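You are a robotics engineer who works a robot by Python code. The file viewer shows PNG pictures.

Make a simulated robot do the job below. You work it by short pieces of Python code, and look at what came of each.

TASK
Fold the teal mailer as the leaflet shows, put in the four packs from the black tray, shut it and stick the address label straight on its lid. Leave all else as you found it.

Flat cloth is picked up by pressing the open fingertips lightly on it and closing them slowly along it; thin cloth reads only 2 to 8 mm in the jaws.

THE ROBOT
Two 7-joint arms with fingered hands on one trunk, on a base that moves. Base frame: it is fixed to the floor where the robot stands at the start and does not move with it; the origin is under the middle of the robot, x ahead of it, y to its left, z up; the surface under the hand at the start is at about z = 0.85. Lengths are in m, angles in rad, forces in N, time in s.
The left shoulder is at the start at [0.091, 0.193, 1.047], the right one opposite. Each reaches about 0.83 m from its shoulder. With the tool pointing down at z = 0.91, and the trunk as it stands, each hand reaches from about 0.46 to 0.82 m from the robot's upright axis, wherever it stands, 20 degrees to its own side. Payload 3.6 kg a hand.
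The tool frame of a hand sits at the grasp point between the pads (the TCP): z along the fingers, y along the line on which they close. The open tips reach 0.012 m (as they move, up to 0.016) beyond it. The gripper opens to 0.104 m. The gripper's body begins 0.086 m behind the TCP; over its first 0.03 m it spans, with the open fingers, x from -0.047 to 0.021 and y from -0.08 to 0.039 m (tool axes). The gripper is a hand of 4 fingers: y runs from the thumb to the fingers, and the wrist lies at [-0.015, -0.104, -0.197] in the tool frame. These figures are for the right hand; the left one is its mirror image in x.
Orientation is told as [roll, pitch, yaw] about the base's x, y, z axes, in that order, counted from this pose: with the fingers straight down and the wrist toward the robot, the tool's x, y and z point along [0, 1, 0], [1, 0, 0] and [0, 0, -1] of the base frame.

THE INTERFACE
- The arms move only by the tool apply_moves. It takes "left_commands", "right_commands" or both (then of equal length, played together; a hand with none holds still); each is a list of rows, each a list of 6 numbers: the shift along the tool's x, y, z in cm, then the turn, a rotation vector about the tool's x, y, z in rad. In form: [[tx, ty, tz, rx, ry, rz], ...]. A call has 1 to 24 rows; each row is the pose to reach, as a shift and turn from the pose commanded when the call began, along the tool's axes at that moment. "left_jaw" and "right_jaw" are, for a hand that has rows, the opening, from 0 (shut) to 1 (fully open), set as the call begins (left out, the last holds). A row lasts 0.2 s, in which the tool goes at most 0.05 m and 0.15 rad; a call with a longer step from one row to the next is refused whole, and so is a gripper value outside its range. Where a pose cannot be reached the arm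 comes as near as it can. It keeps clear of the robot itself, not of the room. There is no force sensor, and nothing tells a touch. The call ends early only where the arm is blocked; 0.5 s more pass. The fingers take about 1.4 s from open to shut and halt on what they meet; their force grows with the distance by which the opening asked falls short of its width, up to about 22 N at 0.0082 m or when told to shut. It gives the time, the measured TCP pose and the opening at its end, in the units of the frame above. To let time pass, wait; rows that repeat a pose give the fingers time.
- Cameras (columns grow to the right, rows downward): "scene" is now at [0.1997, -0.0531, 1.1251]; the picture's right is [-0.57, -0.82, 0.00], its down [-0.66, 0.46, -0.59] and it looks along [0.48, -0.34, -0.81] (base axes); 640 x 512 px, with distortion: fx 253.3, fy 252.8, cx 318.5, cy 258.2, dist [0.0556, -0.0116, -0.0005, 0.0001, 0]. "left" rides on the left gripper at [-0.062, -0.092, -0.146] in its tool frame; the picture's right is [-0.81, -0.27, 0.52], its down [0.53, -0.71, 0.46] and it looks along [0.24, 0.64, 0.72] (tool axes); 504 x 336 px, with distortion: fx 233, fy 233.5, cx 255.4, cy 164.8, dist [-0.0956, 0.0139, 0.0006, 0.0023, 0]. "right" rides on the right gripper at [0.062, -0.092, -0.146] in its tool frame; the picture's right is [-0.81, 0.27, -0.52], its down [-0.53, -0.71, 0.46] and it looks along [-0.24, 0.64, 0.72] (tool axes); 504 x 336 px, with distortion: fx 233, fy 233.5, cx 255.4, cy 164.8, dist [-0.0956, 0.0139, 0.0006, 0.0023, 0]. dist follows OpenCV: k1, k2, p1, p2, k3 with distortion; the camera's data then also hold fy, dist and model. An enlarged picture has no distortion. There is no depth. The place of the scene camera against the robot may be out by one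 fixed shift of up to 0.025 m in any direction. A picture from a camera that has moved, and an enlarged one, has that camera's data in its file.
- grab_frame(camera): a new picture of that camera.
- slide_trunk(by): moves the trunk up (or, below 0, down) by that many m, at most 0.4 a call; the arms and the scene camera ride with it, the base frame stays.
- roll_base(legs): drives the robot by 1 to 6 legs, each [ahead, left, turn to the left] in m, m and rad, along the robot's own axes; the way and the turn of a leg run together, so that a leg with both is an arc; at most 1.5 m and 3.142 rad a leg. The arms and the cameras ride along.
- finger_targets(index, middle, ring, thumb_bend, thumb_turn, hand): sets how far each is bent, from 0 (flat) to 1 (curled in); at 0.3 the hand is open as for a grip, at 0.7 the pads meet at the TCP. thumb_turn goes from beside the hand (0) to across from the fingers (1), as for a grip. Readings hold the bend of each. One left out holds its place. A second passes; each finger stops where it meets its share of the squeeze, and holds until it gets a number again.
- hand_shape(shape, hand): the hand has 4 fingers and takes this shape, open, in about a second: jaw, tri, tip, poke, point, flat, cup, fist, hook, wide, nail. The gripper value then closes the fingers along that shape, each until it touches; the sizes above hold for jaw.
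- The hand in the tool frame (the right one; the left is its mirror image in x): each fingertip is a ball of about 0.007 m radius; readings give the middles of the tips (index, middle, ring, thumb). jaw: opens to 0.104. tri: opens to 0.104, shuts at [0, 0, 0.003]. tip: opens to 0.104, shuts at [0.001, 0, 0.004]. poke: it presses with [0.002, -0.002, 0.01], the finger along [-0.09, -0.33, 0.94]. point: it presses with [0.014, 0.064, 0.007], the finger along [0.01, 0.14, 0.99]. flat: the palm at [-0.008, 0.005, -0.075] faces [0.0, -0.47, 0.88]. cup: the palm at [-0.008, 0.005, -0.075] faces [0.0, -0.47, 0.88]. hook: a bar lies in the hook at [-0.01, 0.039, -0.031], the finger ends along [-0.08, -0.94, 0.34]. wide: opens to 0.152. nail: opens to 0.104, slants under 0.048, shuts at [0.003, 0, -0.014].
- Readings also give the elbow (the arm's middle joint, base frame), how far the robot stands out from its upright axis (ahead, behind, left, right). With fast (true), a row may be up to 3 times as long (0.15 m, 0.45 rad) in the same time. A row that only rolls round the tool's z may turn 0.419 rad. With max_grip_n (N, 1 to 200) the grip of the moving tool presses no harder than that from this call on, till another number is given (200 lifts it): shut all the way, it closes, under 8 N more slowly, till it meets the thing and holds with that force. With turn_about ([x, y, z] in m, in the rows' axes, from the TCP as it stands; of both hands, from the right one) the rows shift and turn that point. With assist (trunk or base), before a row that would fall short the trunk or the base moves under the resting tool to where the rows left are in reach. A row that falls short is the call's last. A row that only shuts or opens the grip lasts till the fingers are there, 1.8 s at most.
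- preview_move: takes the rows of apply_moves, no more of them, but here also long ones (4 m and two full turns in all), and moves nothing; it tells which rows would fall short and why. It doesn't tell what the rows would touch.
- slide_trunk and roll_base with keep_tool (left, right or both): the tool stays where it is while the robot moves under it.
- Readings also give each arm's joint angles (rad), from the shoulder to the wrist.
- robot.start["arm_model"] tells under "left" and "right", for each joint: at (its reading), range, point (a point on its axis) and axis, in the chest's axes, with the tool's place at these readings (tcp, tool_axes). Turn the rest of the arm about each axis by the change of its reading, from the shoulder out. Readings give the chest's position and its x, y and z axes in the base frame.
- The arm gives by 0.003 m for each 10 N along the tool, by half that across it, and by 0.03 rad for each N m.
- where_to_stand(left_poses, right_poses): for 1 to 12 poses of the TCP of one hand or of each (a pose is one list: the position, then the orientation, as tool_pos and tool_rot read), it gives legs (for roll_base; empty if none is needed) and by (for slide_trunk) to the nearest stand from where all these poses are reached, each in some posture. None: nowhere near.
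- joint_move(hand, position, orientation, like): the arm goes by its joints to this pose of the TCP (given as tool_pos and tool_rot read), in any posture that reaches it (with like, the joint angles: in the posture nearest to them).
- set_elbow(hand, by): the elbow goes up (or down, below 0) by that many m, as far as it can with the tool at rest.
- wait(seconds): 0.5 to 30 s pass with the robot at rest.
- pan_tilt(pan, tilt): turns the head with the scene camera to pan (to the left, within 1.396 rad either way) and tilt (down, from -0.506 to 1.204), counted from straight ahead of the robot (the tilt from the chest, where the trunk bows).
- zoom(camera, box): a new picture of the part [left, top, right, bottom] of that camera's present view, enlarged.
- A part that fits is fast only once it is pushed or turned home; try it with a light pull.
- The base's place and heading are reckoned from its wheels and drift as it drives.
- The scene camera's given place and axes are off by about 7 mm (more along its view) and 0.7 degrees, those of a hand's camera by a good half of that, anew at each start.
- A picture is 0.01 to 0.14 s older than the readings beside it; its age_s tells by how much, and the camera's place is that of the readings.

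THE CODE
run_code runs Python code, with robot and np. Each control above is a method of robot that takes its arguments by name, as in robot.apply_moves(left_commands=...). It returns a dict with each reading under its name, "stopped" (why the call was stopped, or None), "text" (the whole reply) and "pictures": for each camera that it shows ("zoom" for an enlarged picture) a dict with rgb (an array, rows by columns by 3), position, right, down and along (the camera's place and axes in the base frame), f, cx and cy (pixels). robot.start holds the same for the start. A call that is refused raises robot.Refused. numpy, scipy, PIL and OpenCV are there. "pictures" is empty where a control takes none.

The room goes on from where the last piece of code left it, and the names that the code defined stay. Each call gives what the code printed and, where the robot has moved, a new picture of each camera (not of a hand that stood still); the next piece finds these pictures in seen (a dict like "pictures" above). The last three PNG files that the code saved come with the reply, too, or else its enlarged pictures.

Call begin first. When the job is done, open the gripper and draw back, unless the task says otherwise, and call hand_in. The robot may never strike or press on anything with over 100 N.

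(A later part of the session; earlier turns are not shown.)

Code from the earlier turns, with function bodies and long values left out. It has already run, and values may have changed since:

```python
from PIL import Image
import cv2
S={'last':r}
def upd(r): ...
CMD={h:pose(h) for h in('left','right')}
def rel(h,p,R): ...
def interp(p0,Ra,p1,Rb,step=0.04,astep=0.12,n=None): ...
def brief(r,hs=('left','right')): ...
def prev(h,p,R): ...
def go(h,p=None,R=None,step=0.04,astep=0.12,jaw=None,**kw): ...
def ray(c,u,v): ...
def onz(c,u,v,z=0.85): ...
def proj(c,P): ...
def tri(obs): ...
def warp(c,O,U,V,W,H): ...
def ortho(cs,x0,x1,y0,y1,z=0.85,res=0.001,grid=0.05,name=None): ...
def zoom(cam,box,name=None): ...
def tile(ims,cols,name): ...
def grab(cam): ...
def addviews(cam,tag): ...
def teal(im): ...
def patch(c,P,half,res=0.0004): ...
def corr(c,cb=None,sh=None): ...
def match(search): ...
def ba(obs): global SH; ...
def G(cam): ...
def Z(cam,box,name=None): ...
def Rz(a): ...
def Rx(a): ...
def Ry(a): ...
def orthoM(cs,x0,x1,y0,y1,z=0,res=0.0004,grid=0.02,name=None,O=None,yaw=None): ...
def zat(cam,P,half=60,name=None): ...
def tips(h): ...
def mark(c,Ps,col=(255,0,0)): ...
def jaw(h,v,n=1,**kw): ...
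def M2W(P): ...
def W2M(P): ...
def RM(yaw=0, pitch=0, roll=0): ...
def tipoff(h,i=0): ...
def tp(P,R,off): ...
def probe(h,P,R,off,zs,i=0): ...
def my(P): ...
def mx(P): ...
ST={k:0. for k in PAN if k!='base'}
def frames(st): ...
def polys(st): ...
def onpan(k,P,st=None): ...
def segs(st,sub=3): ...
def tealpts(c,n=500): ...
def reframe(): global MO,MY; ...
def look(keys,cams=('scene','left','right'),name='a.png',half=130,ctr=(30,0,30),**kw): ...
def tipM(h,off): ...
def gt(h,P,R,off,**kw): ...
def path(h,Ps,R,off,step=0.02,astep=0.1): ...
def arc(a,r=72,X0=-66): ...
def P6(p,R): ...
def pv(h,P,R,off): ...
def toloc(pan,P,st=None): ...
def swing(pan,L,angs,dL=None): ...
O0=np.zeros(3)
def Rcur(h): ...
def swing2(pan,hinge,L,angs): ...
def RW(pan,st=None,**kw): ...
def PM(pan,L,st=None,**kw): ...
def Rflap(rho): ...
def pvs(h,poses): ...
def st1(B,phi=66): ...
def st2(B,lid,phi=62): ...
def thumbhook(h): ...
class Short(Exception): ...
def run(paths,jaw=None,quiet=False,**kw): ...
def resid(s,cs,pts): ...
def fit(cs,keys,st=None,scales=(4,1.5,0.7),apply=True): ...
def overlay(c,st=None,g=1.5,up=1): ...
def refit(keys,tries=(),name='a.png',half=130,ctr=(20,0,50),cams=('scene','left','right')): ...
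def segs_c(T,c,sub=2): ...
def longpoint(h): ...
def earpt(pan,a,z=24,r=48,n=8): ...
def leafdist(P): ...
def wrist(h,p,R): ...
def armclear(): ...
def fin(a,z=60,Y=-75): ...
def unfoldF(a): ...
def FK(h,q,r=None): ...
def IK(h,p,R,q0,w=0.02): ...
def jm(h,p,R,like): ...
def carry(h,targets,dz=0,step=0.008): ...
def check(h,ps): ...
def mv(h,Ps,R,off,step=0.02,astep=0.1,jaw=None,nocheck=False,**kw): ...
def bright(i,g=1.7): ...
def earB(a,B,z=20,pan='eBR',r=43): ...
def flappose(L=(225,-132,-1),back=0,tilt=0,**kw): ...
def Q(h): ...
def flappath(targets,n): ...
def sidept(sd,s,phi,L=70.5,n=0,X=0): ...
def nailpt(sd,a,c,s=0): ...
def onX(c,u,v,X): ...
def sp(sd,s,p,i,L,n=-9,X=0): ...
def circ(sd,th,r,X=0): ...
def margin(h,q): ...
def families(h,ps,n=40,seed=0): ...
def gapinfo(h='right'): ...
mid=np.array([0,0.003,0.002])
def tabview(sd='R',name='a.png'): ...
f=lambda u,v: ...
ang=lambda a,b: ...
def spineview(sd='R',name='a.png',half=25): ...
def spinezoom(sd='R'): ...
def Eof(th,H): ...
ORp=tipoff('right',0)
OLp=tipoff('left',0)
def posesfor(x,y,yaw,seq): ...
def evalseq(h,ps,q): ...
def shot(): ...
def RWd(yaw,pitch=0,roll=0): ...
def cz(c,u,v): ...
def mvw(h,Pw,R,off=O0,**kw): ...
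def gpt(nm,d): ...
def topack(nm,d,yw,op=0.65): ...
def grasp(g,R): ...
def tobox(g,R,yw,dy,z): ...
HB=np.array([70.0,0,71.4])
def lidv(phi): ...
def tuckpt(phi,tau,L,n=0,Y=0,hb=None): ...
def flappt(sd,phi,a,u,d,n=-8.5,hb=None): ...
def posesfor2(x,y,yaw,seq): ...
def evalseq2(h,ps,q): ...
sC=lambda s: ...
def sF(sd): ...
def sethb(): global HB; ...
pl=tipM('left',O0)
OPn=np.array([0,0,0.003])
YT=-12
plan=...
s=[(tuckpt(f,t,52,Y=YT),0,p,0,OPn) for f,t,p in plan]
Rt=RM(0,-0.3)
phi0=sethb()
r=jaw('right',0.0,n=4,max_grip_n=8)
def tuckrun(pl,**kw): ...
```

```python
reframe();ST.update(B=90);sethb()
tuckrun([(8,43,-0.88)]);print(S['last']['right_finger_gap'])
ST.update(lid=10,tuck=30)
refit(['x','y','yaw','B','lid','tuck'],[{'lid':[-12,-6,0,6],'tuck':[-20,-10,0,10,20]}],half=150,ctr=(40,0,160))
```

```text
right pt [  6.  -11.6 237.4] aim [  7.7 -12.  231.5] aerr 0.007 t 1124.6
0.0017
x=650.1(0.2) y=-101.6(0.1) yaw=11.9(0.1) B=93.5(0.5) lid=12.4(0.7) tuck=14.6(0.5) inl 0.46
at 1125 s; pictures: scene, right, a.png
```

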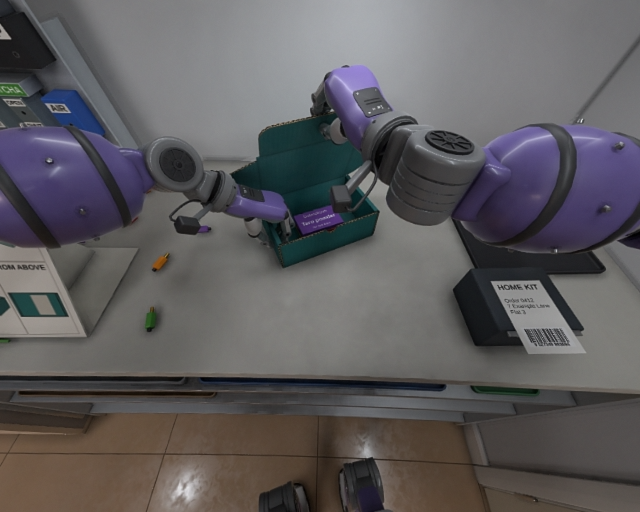

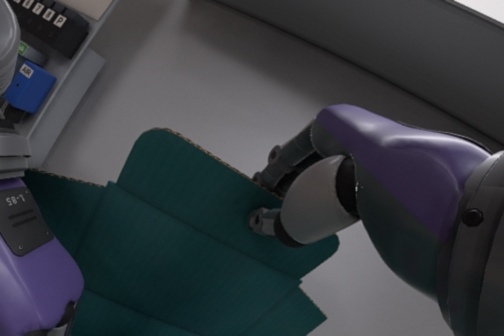

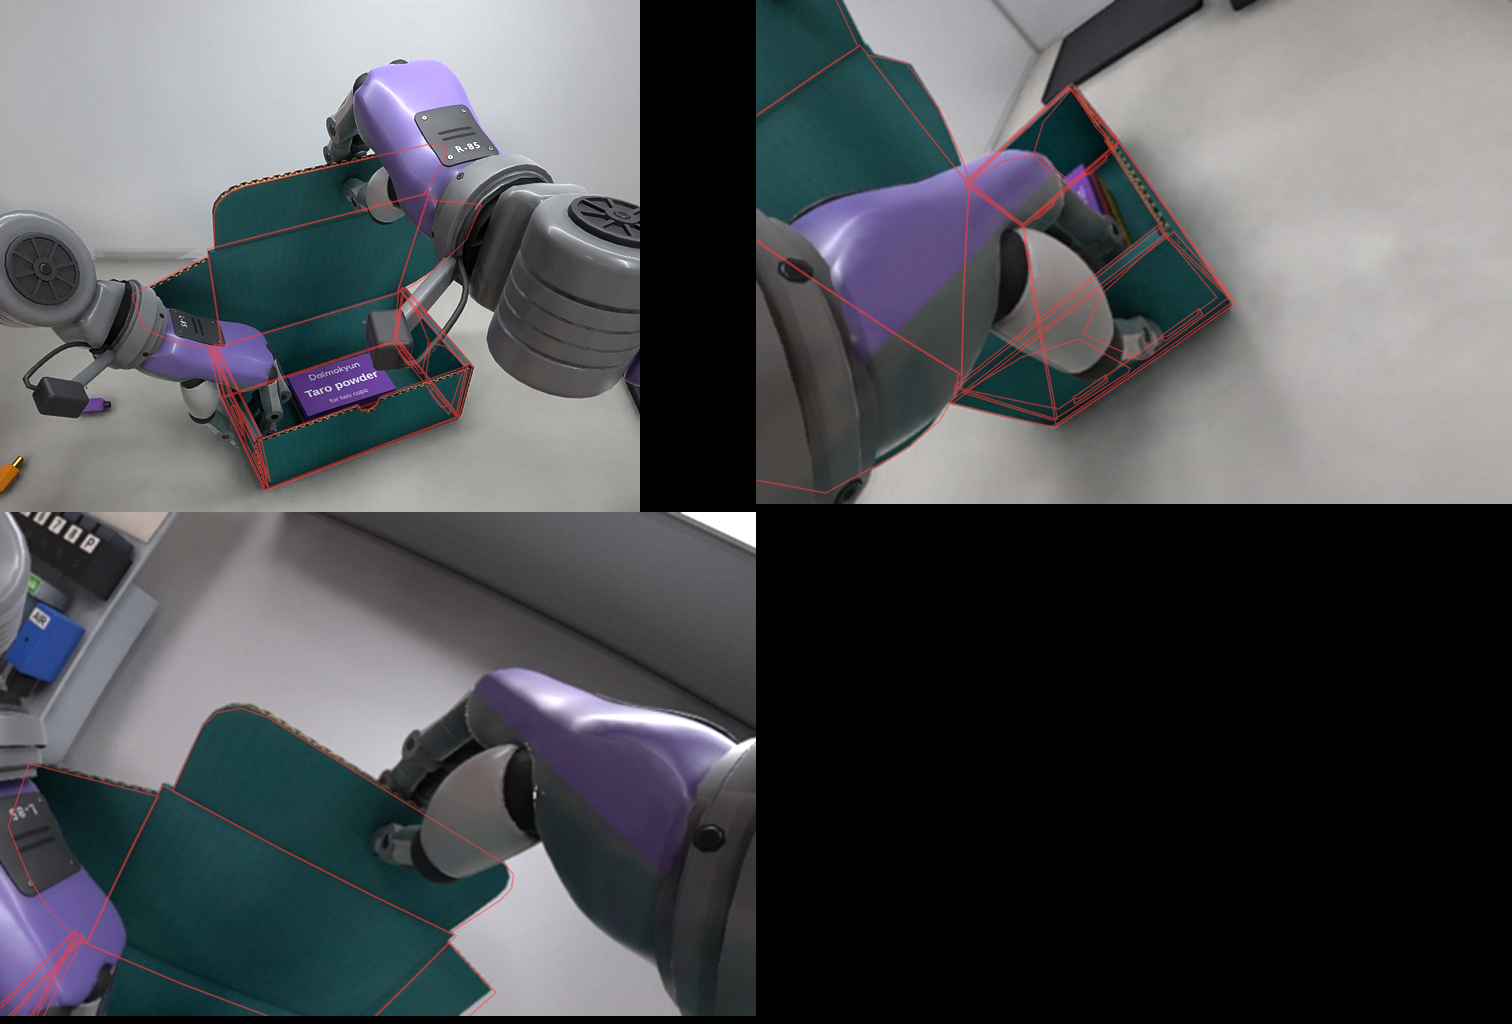

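```python
def chordpt(c,rho,Y=None): 
    t=np.radians(c);return HB+rho*np.array([-np.sin(t),0,np.cos(t)])+np.array([0,YT if Y is None else Y,0])
def lidfit(tries=None,ctr=(40,0,160),half=150,name='a.png'):
    refit(['x','y','yaw','B','lid','tuck'],tries or [{'lid':[-12,-6,0,6,12],'tuck':[-20,-10,0,10,20]}],half=half,ctr=ctr,name=name)
    print('phi %.1f tau %.1f'%(ST['B']+ST['lid']-90,ST['tuck']))
reframe();ST.update(B=89);sethb();pr=tipM('right',OPn);print(pr,np.linalg.norm((pr-HB)[[0,2]]));YT=pr[1]
mv('right',[chordpt(15,171),chordpt(10,170),chordpt(5,168)],[RM(0,-0.8),RM(0,-0.75),RM(0,-0.72)],OPn,step=0.005,astep=0.04)
mv('right',[chordpt(5,162)],RM(0,-0.8),OPn,step=0.002,astep=0.04);print(S['last']['right_finger_gap'])
ST.update(lid=-4,tuck=30);lidfit()
```

```text
[  4.9616 -12.5141 231.4741] 171.6886814851696
right pt [ 50.5  -9.8 246.6] aim [ 52.6 -12.5 238.8] aerr 0.012 t 1127.2
right pt [ 52.2 -10.6 242.5] aim [ 53.1 -12.5 232.9] aerr 0.014 t 1128.5
0.0013
x=654.3(0.2) y=-98.3(0.1) yaw=13.8(0.1) B=85.5(0.1) lid=7.4(0.2) tuck=18.0(0.3) inl 0.46
phi 2.9 tau 18.0
at 1128 s; pictures: scene, right, a.png
```

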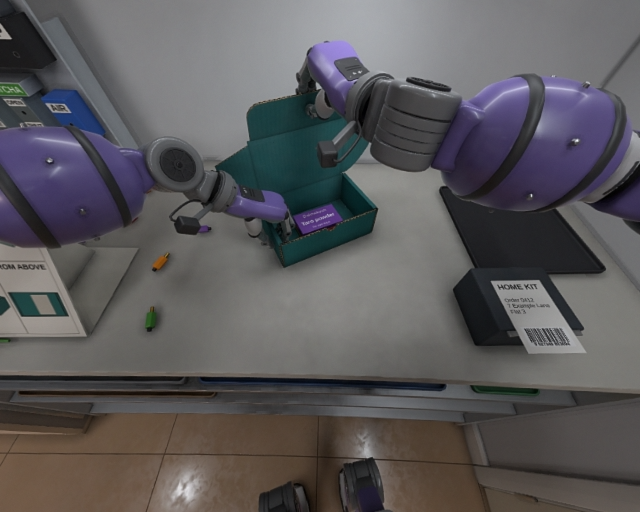

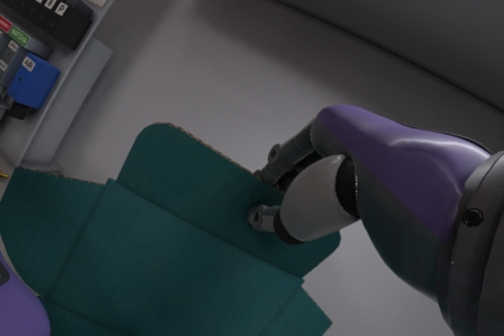

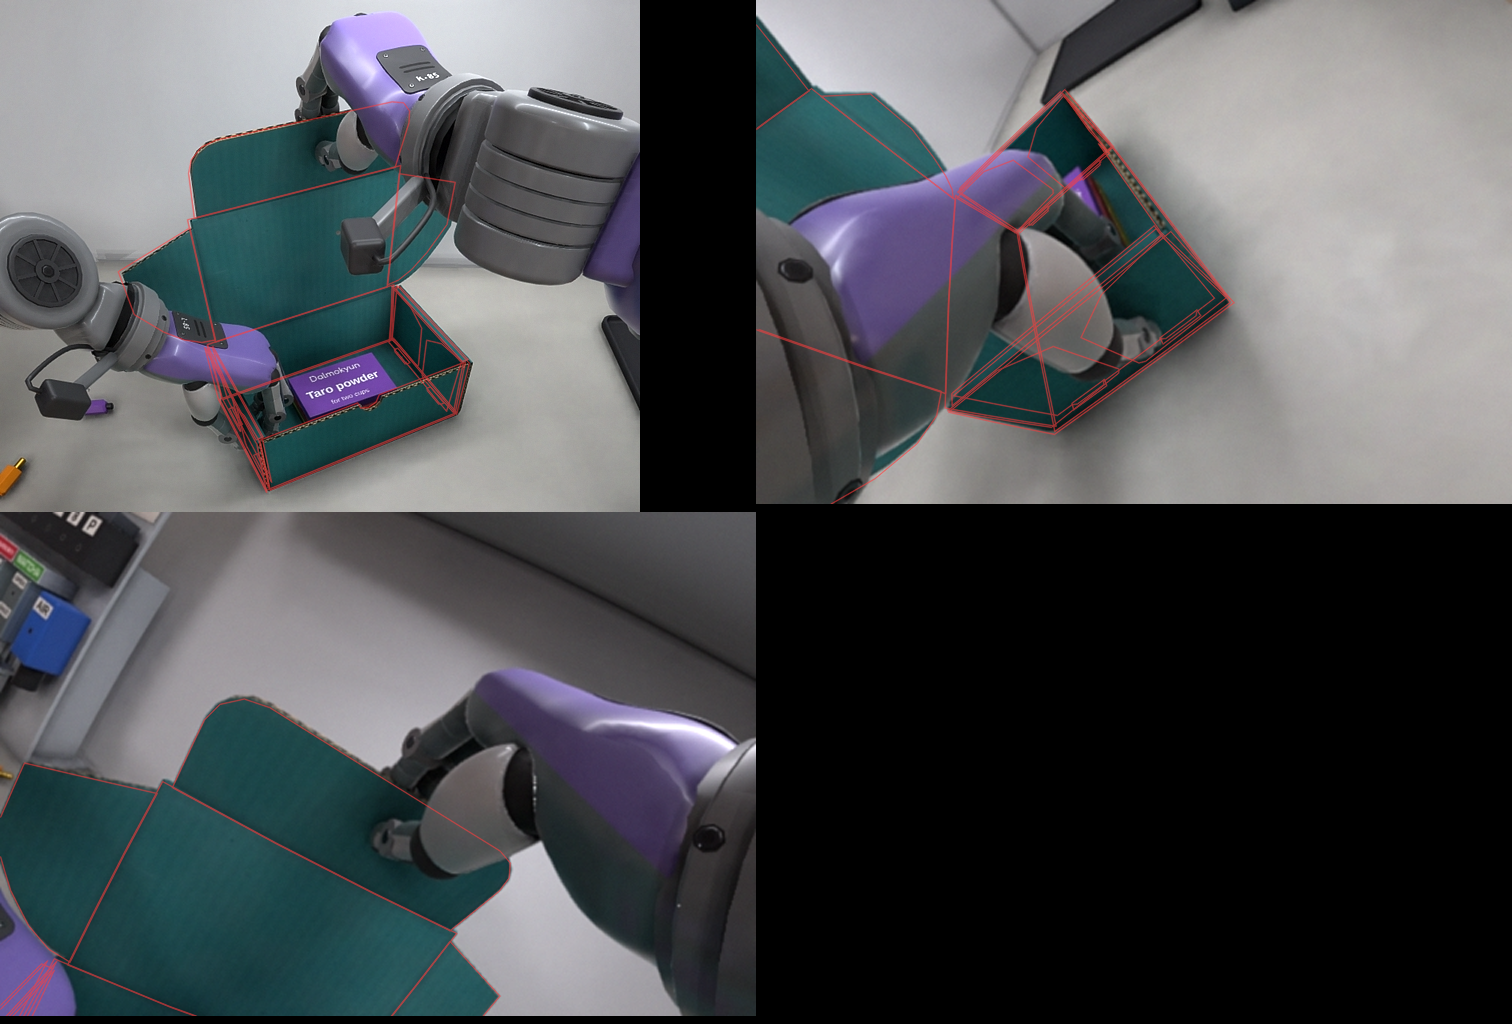

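```python
reframe();sethb();pr=tipM('right',OPn);YT=pr[1];print(pr,np.linalg.norm((pr-HB)[[0,2]]))
Rc=CMD['right'][1]
jaw('right',0.0,n=2,max_grip_n=22)
mv('right',[chordpt(3,162),chordpt(2,154)],[RM(0,-0.82),RM(0,-0.88)],OPn,step=0.002,astep=0.03);print(S['last']['right_finger_gap'])
ST.update(lid=-4,tuck=38);lidfit()
```

```text
[ 47.8772 -16.4504 232.8725] 163.34558746196737
right pt [ 64.5 -13.5 232.6] aim [ 66.3 -16.5 225.2] aerr 0.010 t 1132.4
0.0013
x=655.1(0.2) y=-99.6(0.1) yaw=14.2(0.1) B=81.7(0.3) lid=-1.0(0.4) tuck=55.4(0.2) inl 0.51
phi -9.3 tau 55.4
at 1132 s; pictures: scene, right, a.png
```

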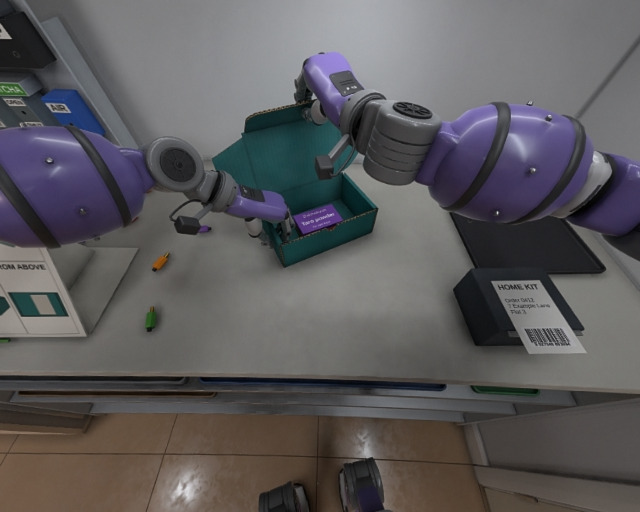

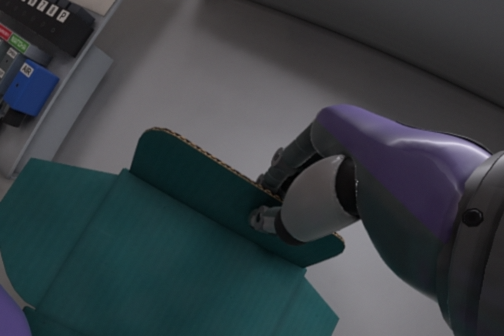

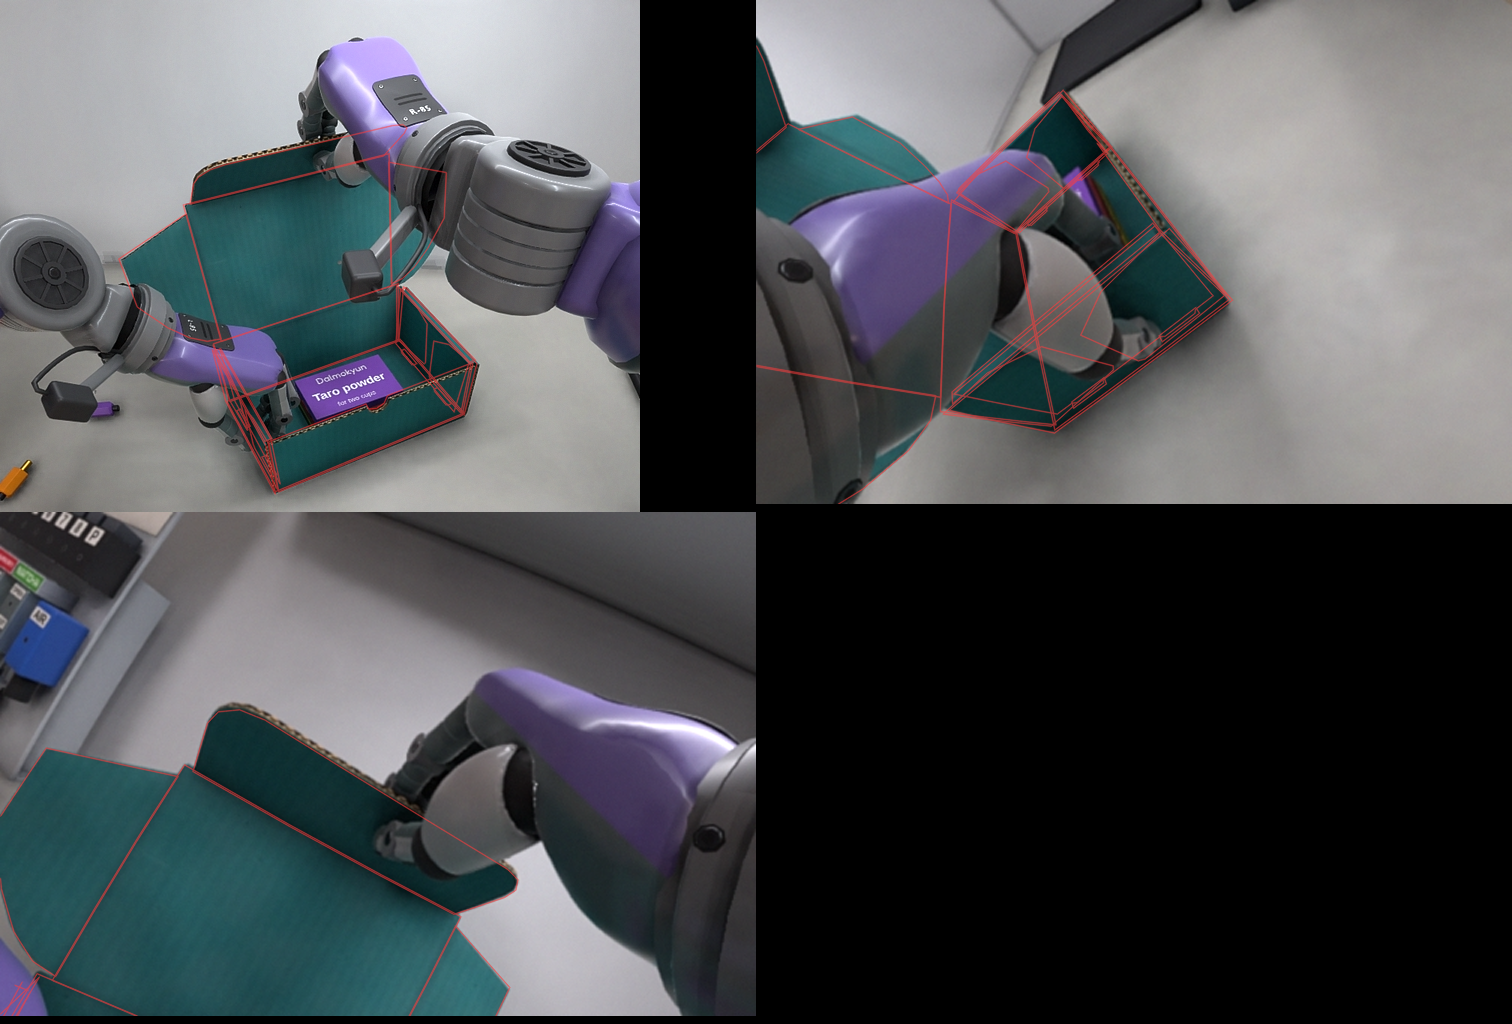

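```python
reframe();ST['B']=84;ST['lid']=-3.3;sethb();pr=tipM('right',OPn);YT=pr[1];print(pr,np.linalg.norm((pr-HB)[[0,2]]))
mv('right',[chordpt(4,146),chordpt(6,138)],[RM(0,-1.0),RM(0,-1.15)],OPn,step=0.003,astep=0.03);print(S['last']['right_finger_gap'])
ST.update(lid=-6,tuck=80);lidfit();brief(S['last'],['right'])
```

```text
[ 65.6738 -15.5923 225.181 ] 154.280814970842
right pt [ 57.3 -14.1 212.5] aim [ 59.2 -15.6 208.3] aerr 0.013 t 1135.2
0.0
x=655.5(0.1) y=-99.9(0.1) yaw=14.3(0.0) B=81.9(0.5) lid=-2.7(0.8) tuck=85.8(0.3) inl 0.46
phi -10.9 tau 85.8
right pos [ 0.7115 -0.0999  1.0642] rot [ 0.001 -1.158  0.257] gap 0.0 elbow [0.3295, -0.4016, 1.0437] q [1.232, 0.817, -1.103, 1.965, -0.796, -0.763, 1.733]
at 1135 s; pictures: scene, right, a.png
```

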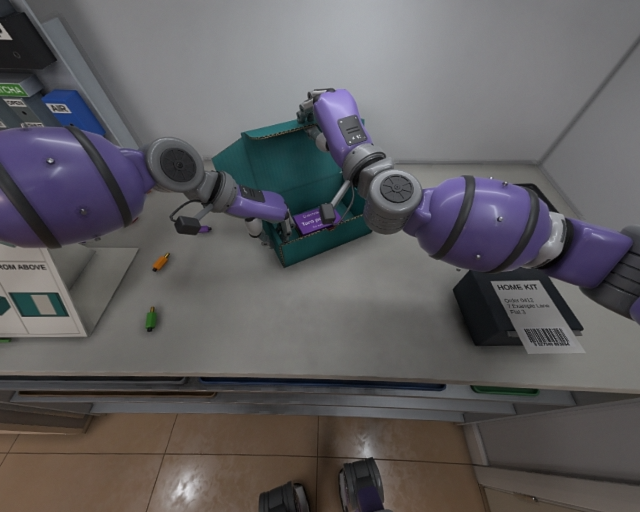

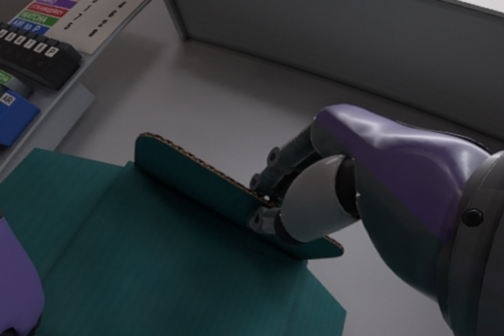

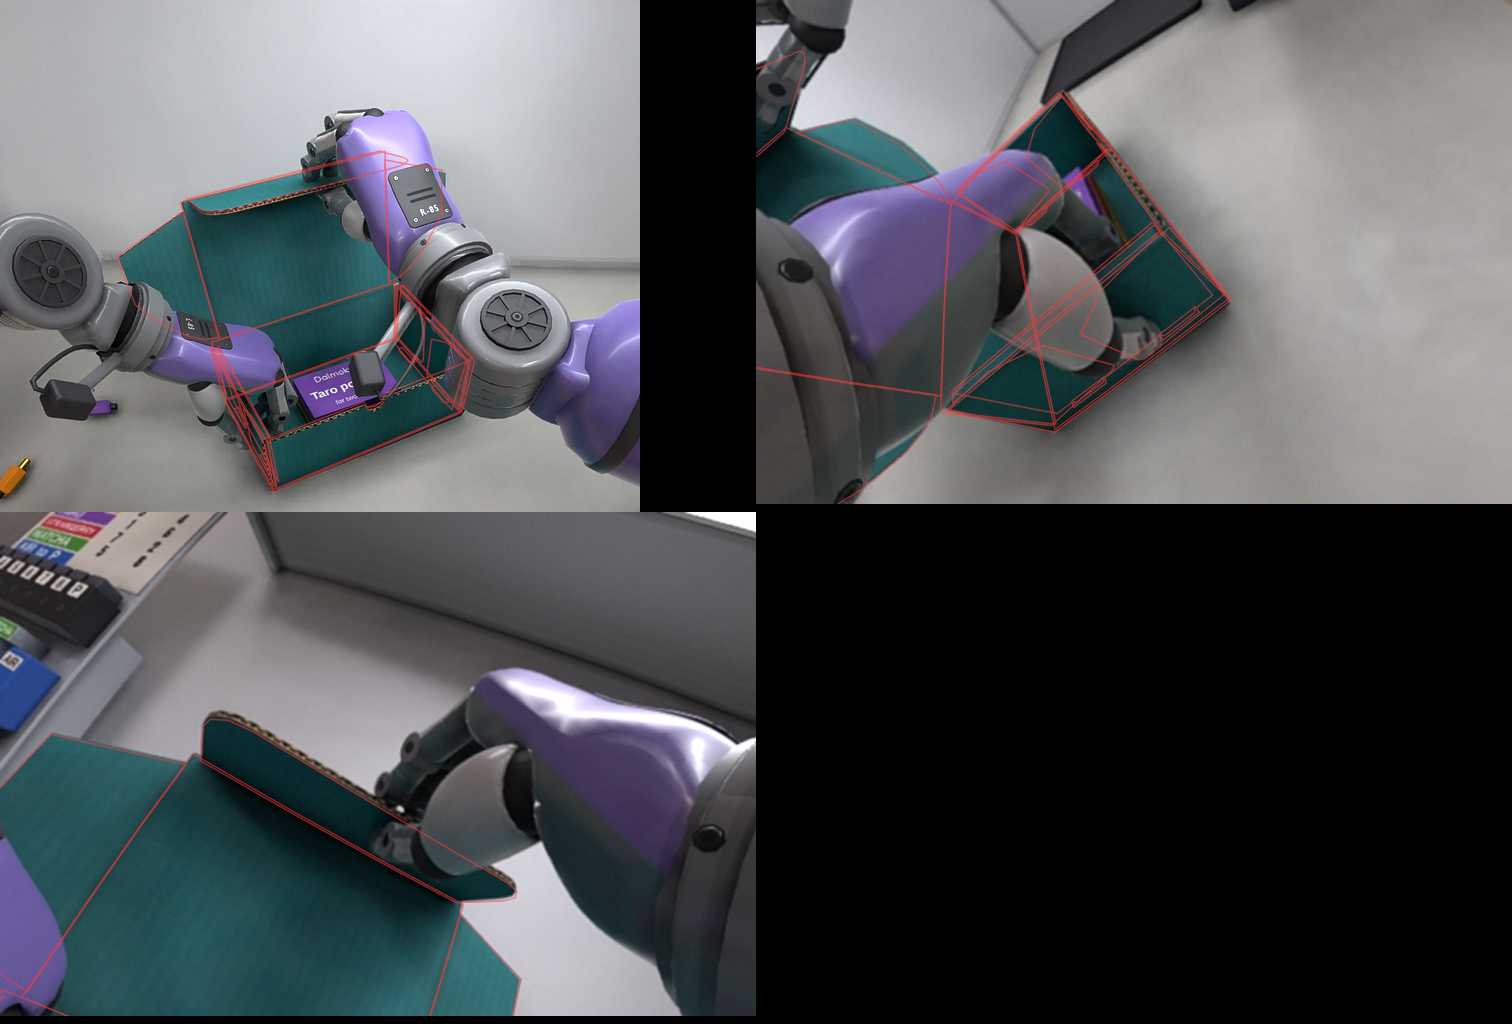

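```python
mv('right',[chordpt(9,132),chordpt(12,127)],[RM(0,-1.25),RM(0,-1.33)],OPn,step=0.003,astep=0.03);print(S['last']['right_finger_gap'])
ST.update(lid=-2,tuck=99);lidfit([{'lid':[-4,0,4],'tuck':[-6,-3,0,3,6]}]);brief(S['last'],['right'])
c=zat('scene',M2W([30,-100,40]),40);c2=zat('left',M2W([-30,-100,20]),60)
tile([bright(c,2.2),cv2.resize(bright(c2,2.5),None,fx=1.3,fy=1.3)],2,'b.png')
```

```text
right pt [ 45.6 -13.8 201.9] aim [ 47.2 -15.6 195.3] aerr 0.016 t 1137.0
0.0007
x=655.8(0.1) y=-100.0(0.1) yaw=14.5(0.1) B=85.8(0.8) lid=-2.3(1.3) tuck=100.4(0.4) inl 0.37
phi -6.5 tau 100.4
right pos [ 0.6999 -0.1025  1.0531] rot [ 0.001 -1.342  0.257] gap 0.0007 elbow [0.3079, -0.3915, 1.0174] q [1.082, 0.771, -1.061, 1.883, -1.271, -0.792, 2.042]
at 1137 s; pictures: scene, right, a.png, b.png
```

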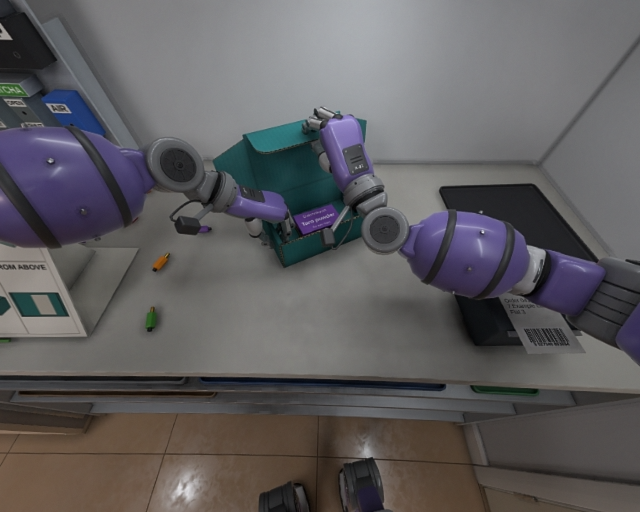

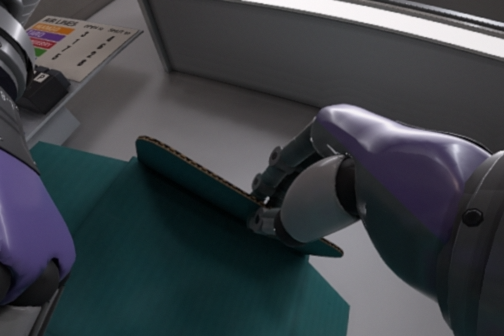

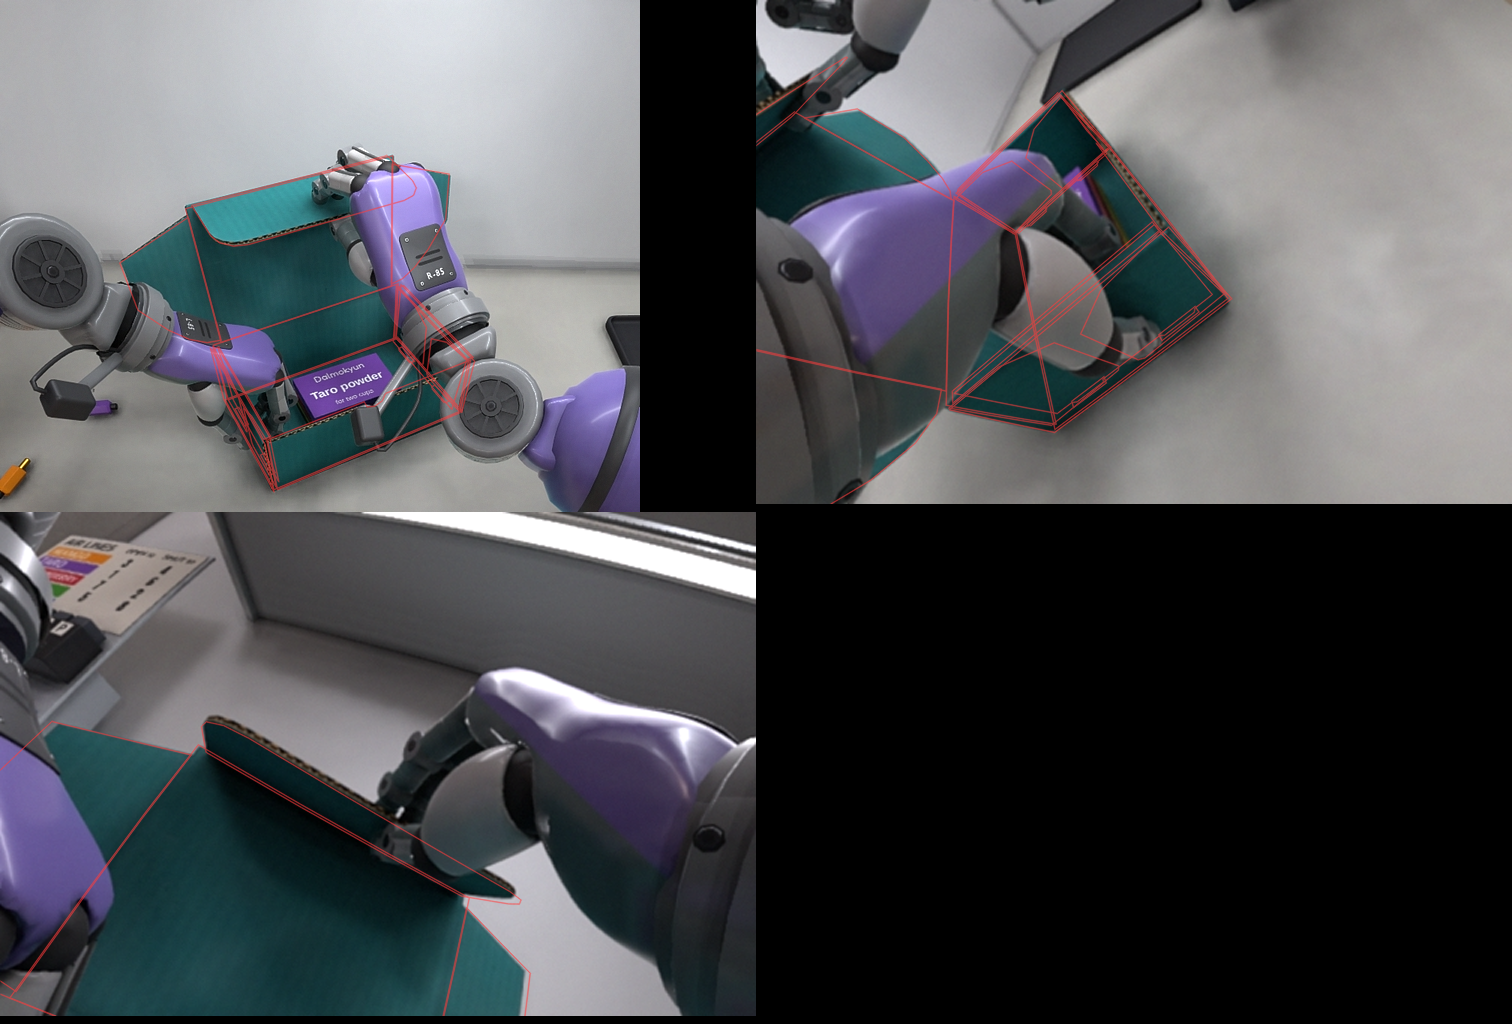

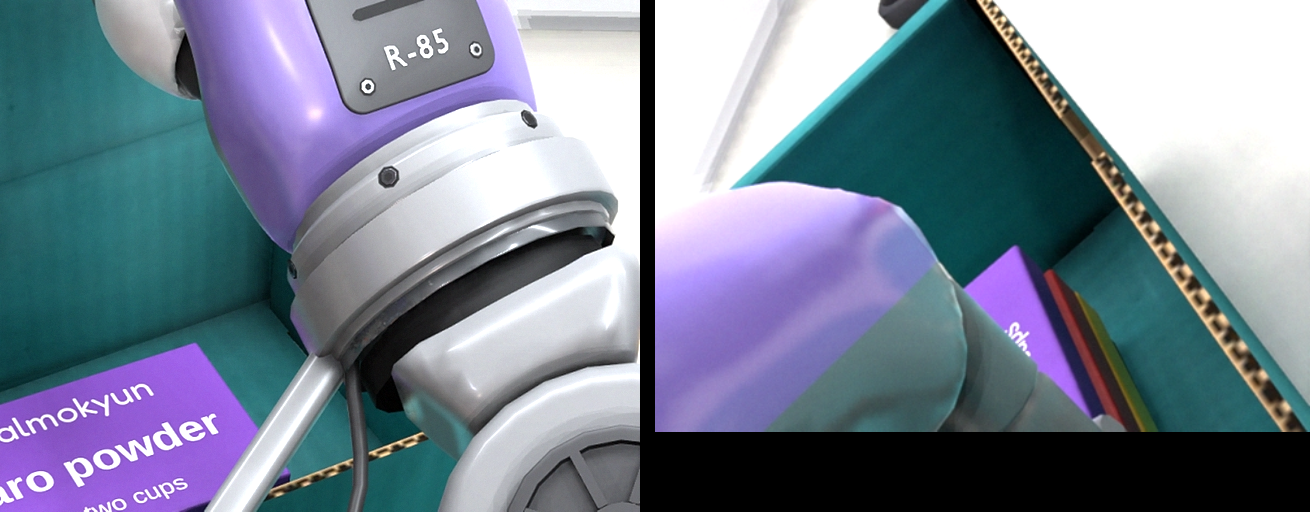

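```python
mv('right',[chordpt(10,133)],RM(0,-1.22),OPn,step=0.003,astep=0.03)
reframe()
jaw('left',0.34,n=3,max_grip_n=200)
pl=tipM('left',O0);Rl=CMD['left'][1]
mv('left',[[pl[0]-3,pl[1],70],[pl[0]-12,pl[1]+8,105],[-45,190,125]],Rl,O0,step=0.015);armclear()
ST.update(lid=-3,tuck=93);lidfit([{'lid':[-4,0,4],'tuck':[-6,-3,0,3,6]},{'x':[0,5,10,20],'lid':[0,3,6,9]}]);reframe();phi=sethb()
s=[([-20,200,150],-0.8,0,-0.5,OLp),([95,200,150],0.1,0,-1.0,OLp)]+[(flappt('L',phi,a,75,48),yw,0,-1.0,OLp) for a,yw in [(-8,0.1),(30,0.05),(60,0),(92,-0.1),(114,-0.2)]]
for k in range(len(s)): print(evalseq2('left',posesfor2(ST['x'],ST['y'],ST['yaw'],s[:k+1]),Q('left')))
```

```text
right pt [ 48.7 -13.2 205.9] aim [ 50.5 -15.6 202.1] aerr 0.009 t 1138.2
left pt [-46.4 191.  126. ] aim [-45 190 125] aerr 0.010 t 1142.9
left forearm axis to leaflet 0.137 wrist [0.567 0.192 1.166] elbow [0.3807 0.4078 1.1923] | right elbow [0.3149, -0.3999, 1.0268]
x=654.6(0.2) y=-100.5(0.2) yaw=14.1(0.1) B=80.7(0.3) lid=3.3(0.4) tuck=92.0(0.2) inl 0.43
phi -6.0 tau 92.0
m 0.50 e 0.001 leaf 0.147 wd 0.37-0.37 z 1.16
m 0.42 e 0.003 leaf 0.147 wd 0.36-0.37 z 1.06
m 0.42 e 0.003 leaf 0.147 wd 0.36-0.38 z 1.03
m 0.40 e 0.003 leaf 0.147 wd 0.35-0.38 z 1.03
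m 0.36 e 0.003 leaf 0.147 wd 0.34-0.38 z 1.03
m 0.36 e 0.003 leaf 0.147 wd 0.34-0.38 z 1.03
m 0.36 e 0.003 leaf 0.147 wd 0.34-0.38 z 1.03
at 1143 s; pictures: scene, right, left, a.png
```

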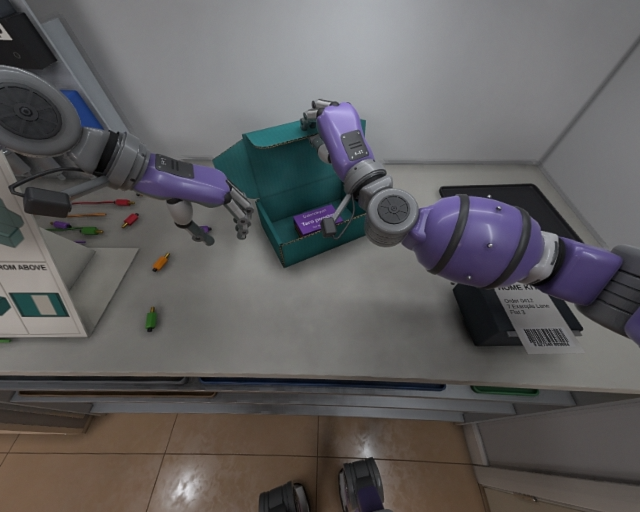

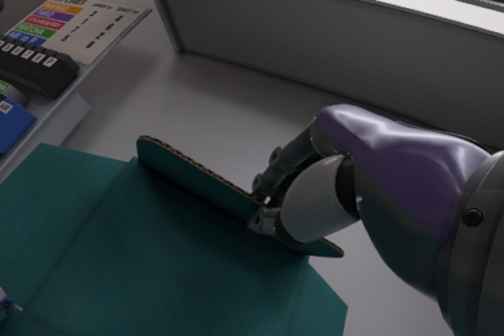

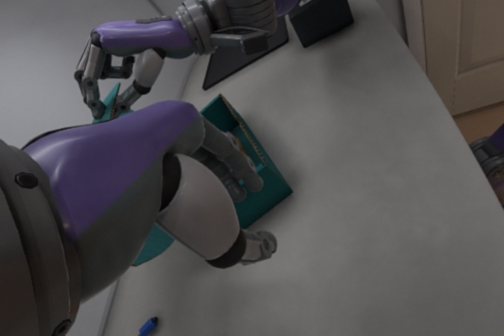

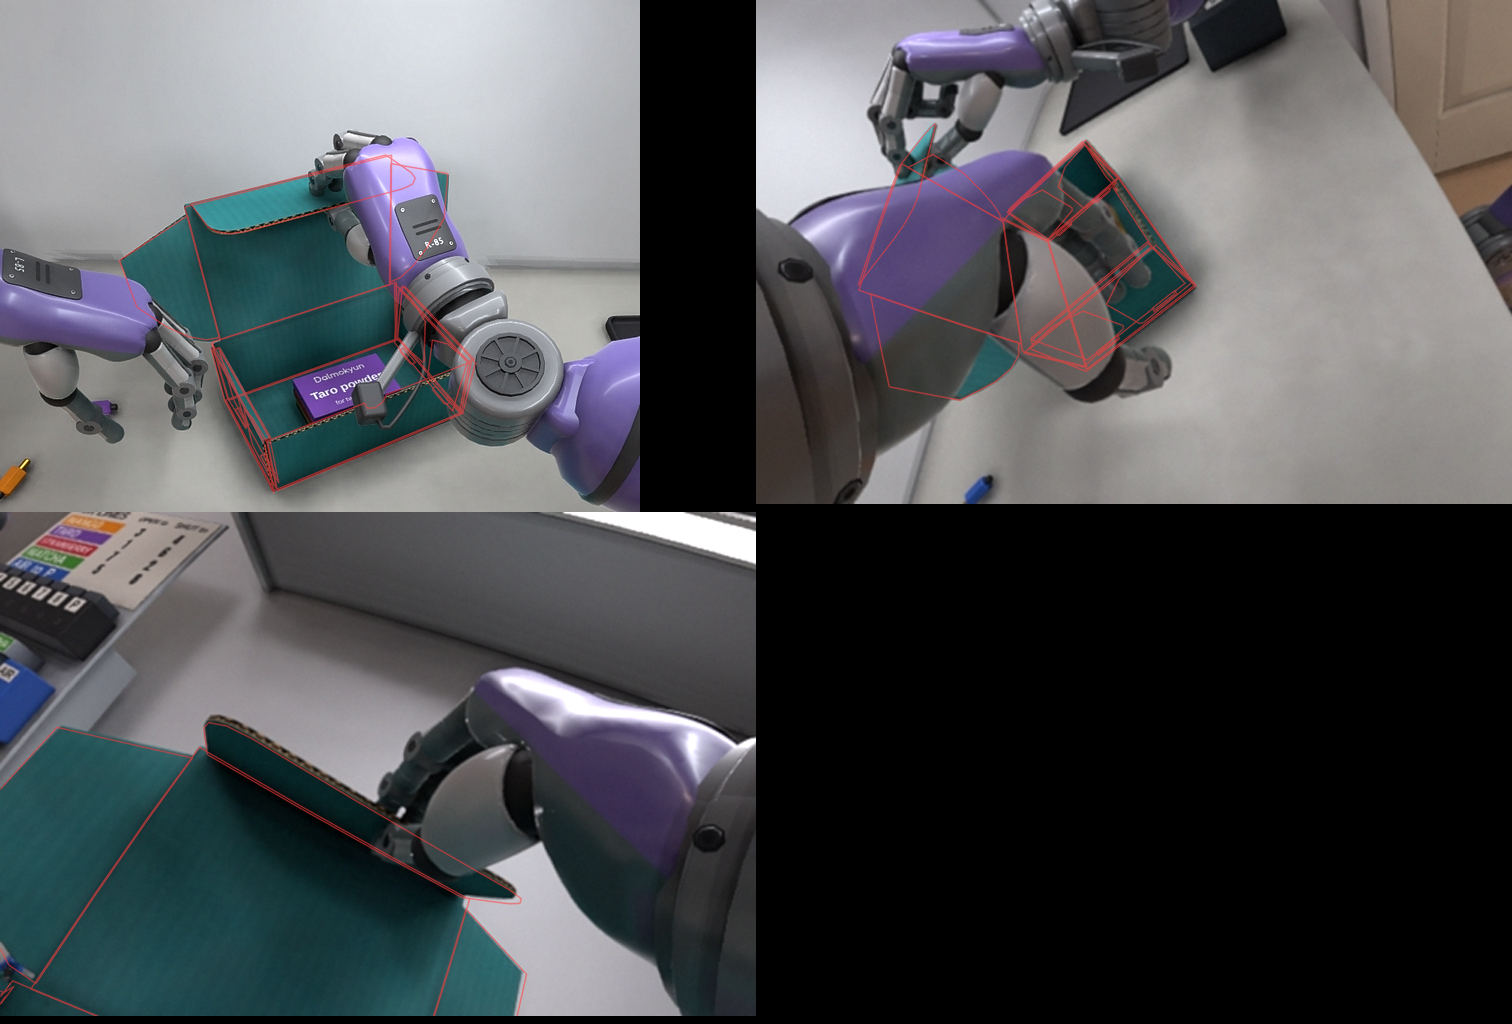

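```python
upd(robot.hand_shape(shape='point',hand='left'))
mv('left',[[-20,200,150],[105,200,150]],[RM(-0.8,0,-0.5),RM(0.1,0,-1.0)],OLp,step=0.025,astep=0.1);armclear()
def flaprun(h,pl,phi,u=75,d=48,step=0.006,roll=1.0,n=-8.5):
    sd='L' if h=='left' else 'R';s=1 if sd=='R' else -1;off=ORp if sd=='R' else OLp
    return mv(h,[flappt(sd,phi,a,u,d,n) for a,yw in pl],[RM(yw,0,s*roll) for a,yw in pl],off,step=step)
flaprun('left',[(-14,0.1)],phi,step=0.015);print(W2M(tips('left')).round(1))
c0=zat('scene',M2W([60,130,140]),70)
flaprun('left',[(0,0.1),(15,0.1),(30,0.05),(45,0.03),(60,0)],phi);print(W2M(tips('left')).round(1))
ST.update(dL=55)
refit(['x','y','yaw','B','lid','tuck','dL'],[{'dL':[-20,-10,0,10],'lid':[-3,0,3]}],half=150,ctr=(40,30,140));Image.fromarray(bright(c0,1.8)).save('b.png')
```

```text
left pt [104.4 200.  151.5] aim [105 200 150] aerr 0.006 t 1149.4
left forearm axis to leaflet 0.143 wrist [0.488 0.234 1.084] elbow [0.3036 0.4566 1.122 ] | right elbow [0.3154, -0.3998, 1.0277]
left pt [103.7 140.5 143.7] aim [105.2 141.  143.1] aerr 0.006 t 1150.6
[[102.8 141.5 144.7]
 [ 27.  194.6 156.1]
 [ 22.8 206.8 145.7]
 [ 69.9 158.6 163.1]]
left pt [ 48.1 129.4 147.9] aim [ 48.4 127.9 149. ] aerr 0.006 t 1153.9
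[[ 47.5 130.2 148.8]
 [-23.1 190.4 160.7]
 [-26.2 203.  150.4]
 [ 16.3 150.6 167.5]]
x=651.3(0.2) y=-103.2(0.1) yaw=16.2(0.1) B=86.5(0.5) lid=-7.1(0.8) tuck=94.6(0.2) dL=58.2(0.3) inl 0.38
at 1154 s; pictures: scene, left, a.png, b.png
```

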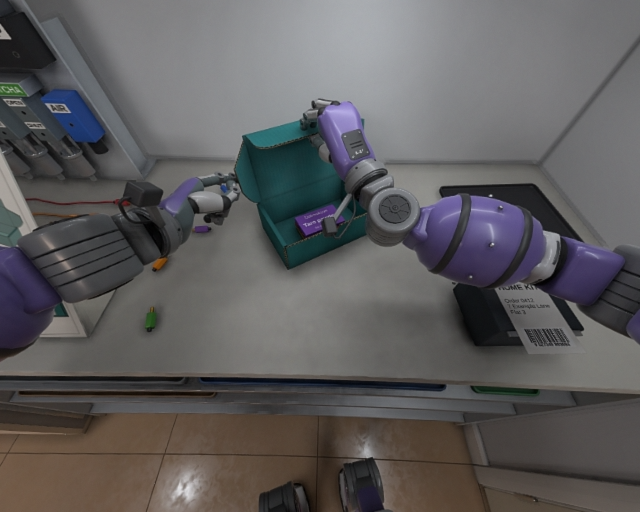

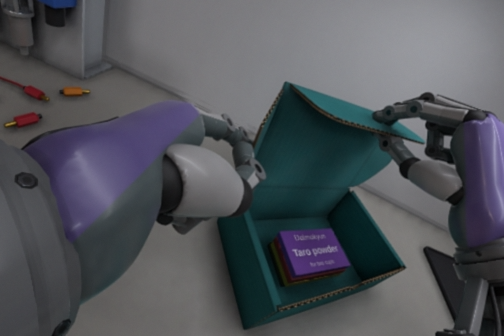

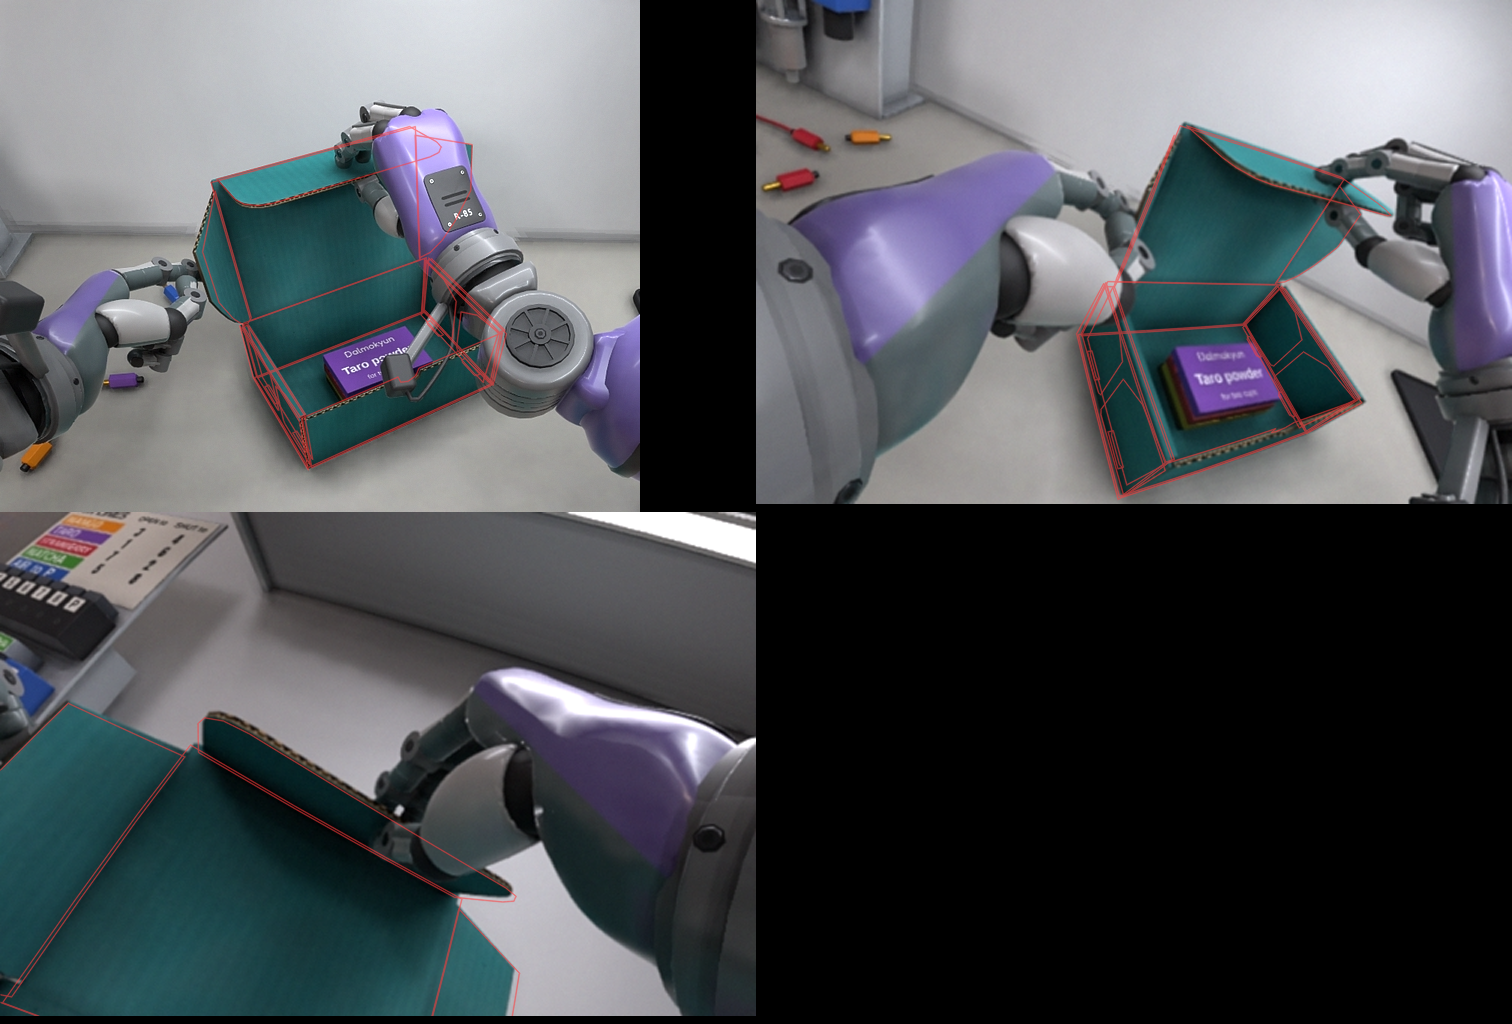

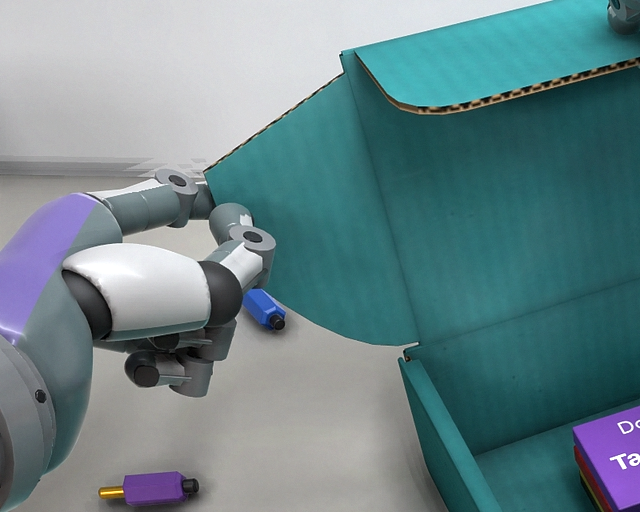

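```python
reframe();ST.update(B=84,lid=-3.5);phi=sethb()
flaprun('left',[(66,0),(80,-0.08),(95,-0.16)],phi,d=46);print(W2M(tips('left')).round(1))
ST.update(dL=92)
refit(['x','y','yaw','B','lid','tuck','dL'],[{'dL':[-20,-10,0,10],'lid':[-3,0,3]}],half=150,ctr=(40,30,140))
```

```text
left pt [ 39.2 101.5 154.3] aim [ 40.  101.  152.8] aerr 0.008 t 1155.8
[[ 35.2 102.3 154.6]
 [-21.4 173.1 167. ]
 [-22.4 185.9 156.6]
 [ 11.2 127.5 173.8]]
x=649.5(0.2) y=-101.1(0.2) yaw=17.6(0.1) B=83.5(0.6) lid=-1.6(0.9) tuck=93.7(0.3) dL=106.9(0.2) inl 0.35
at 1156 s; pictures: scene, left, a.png
```

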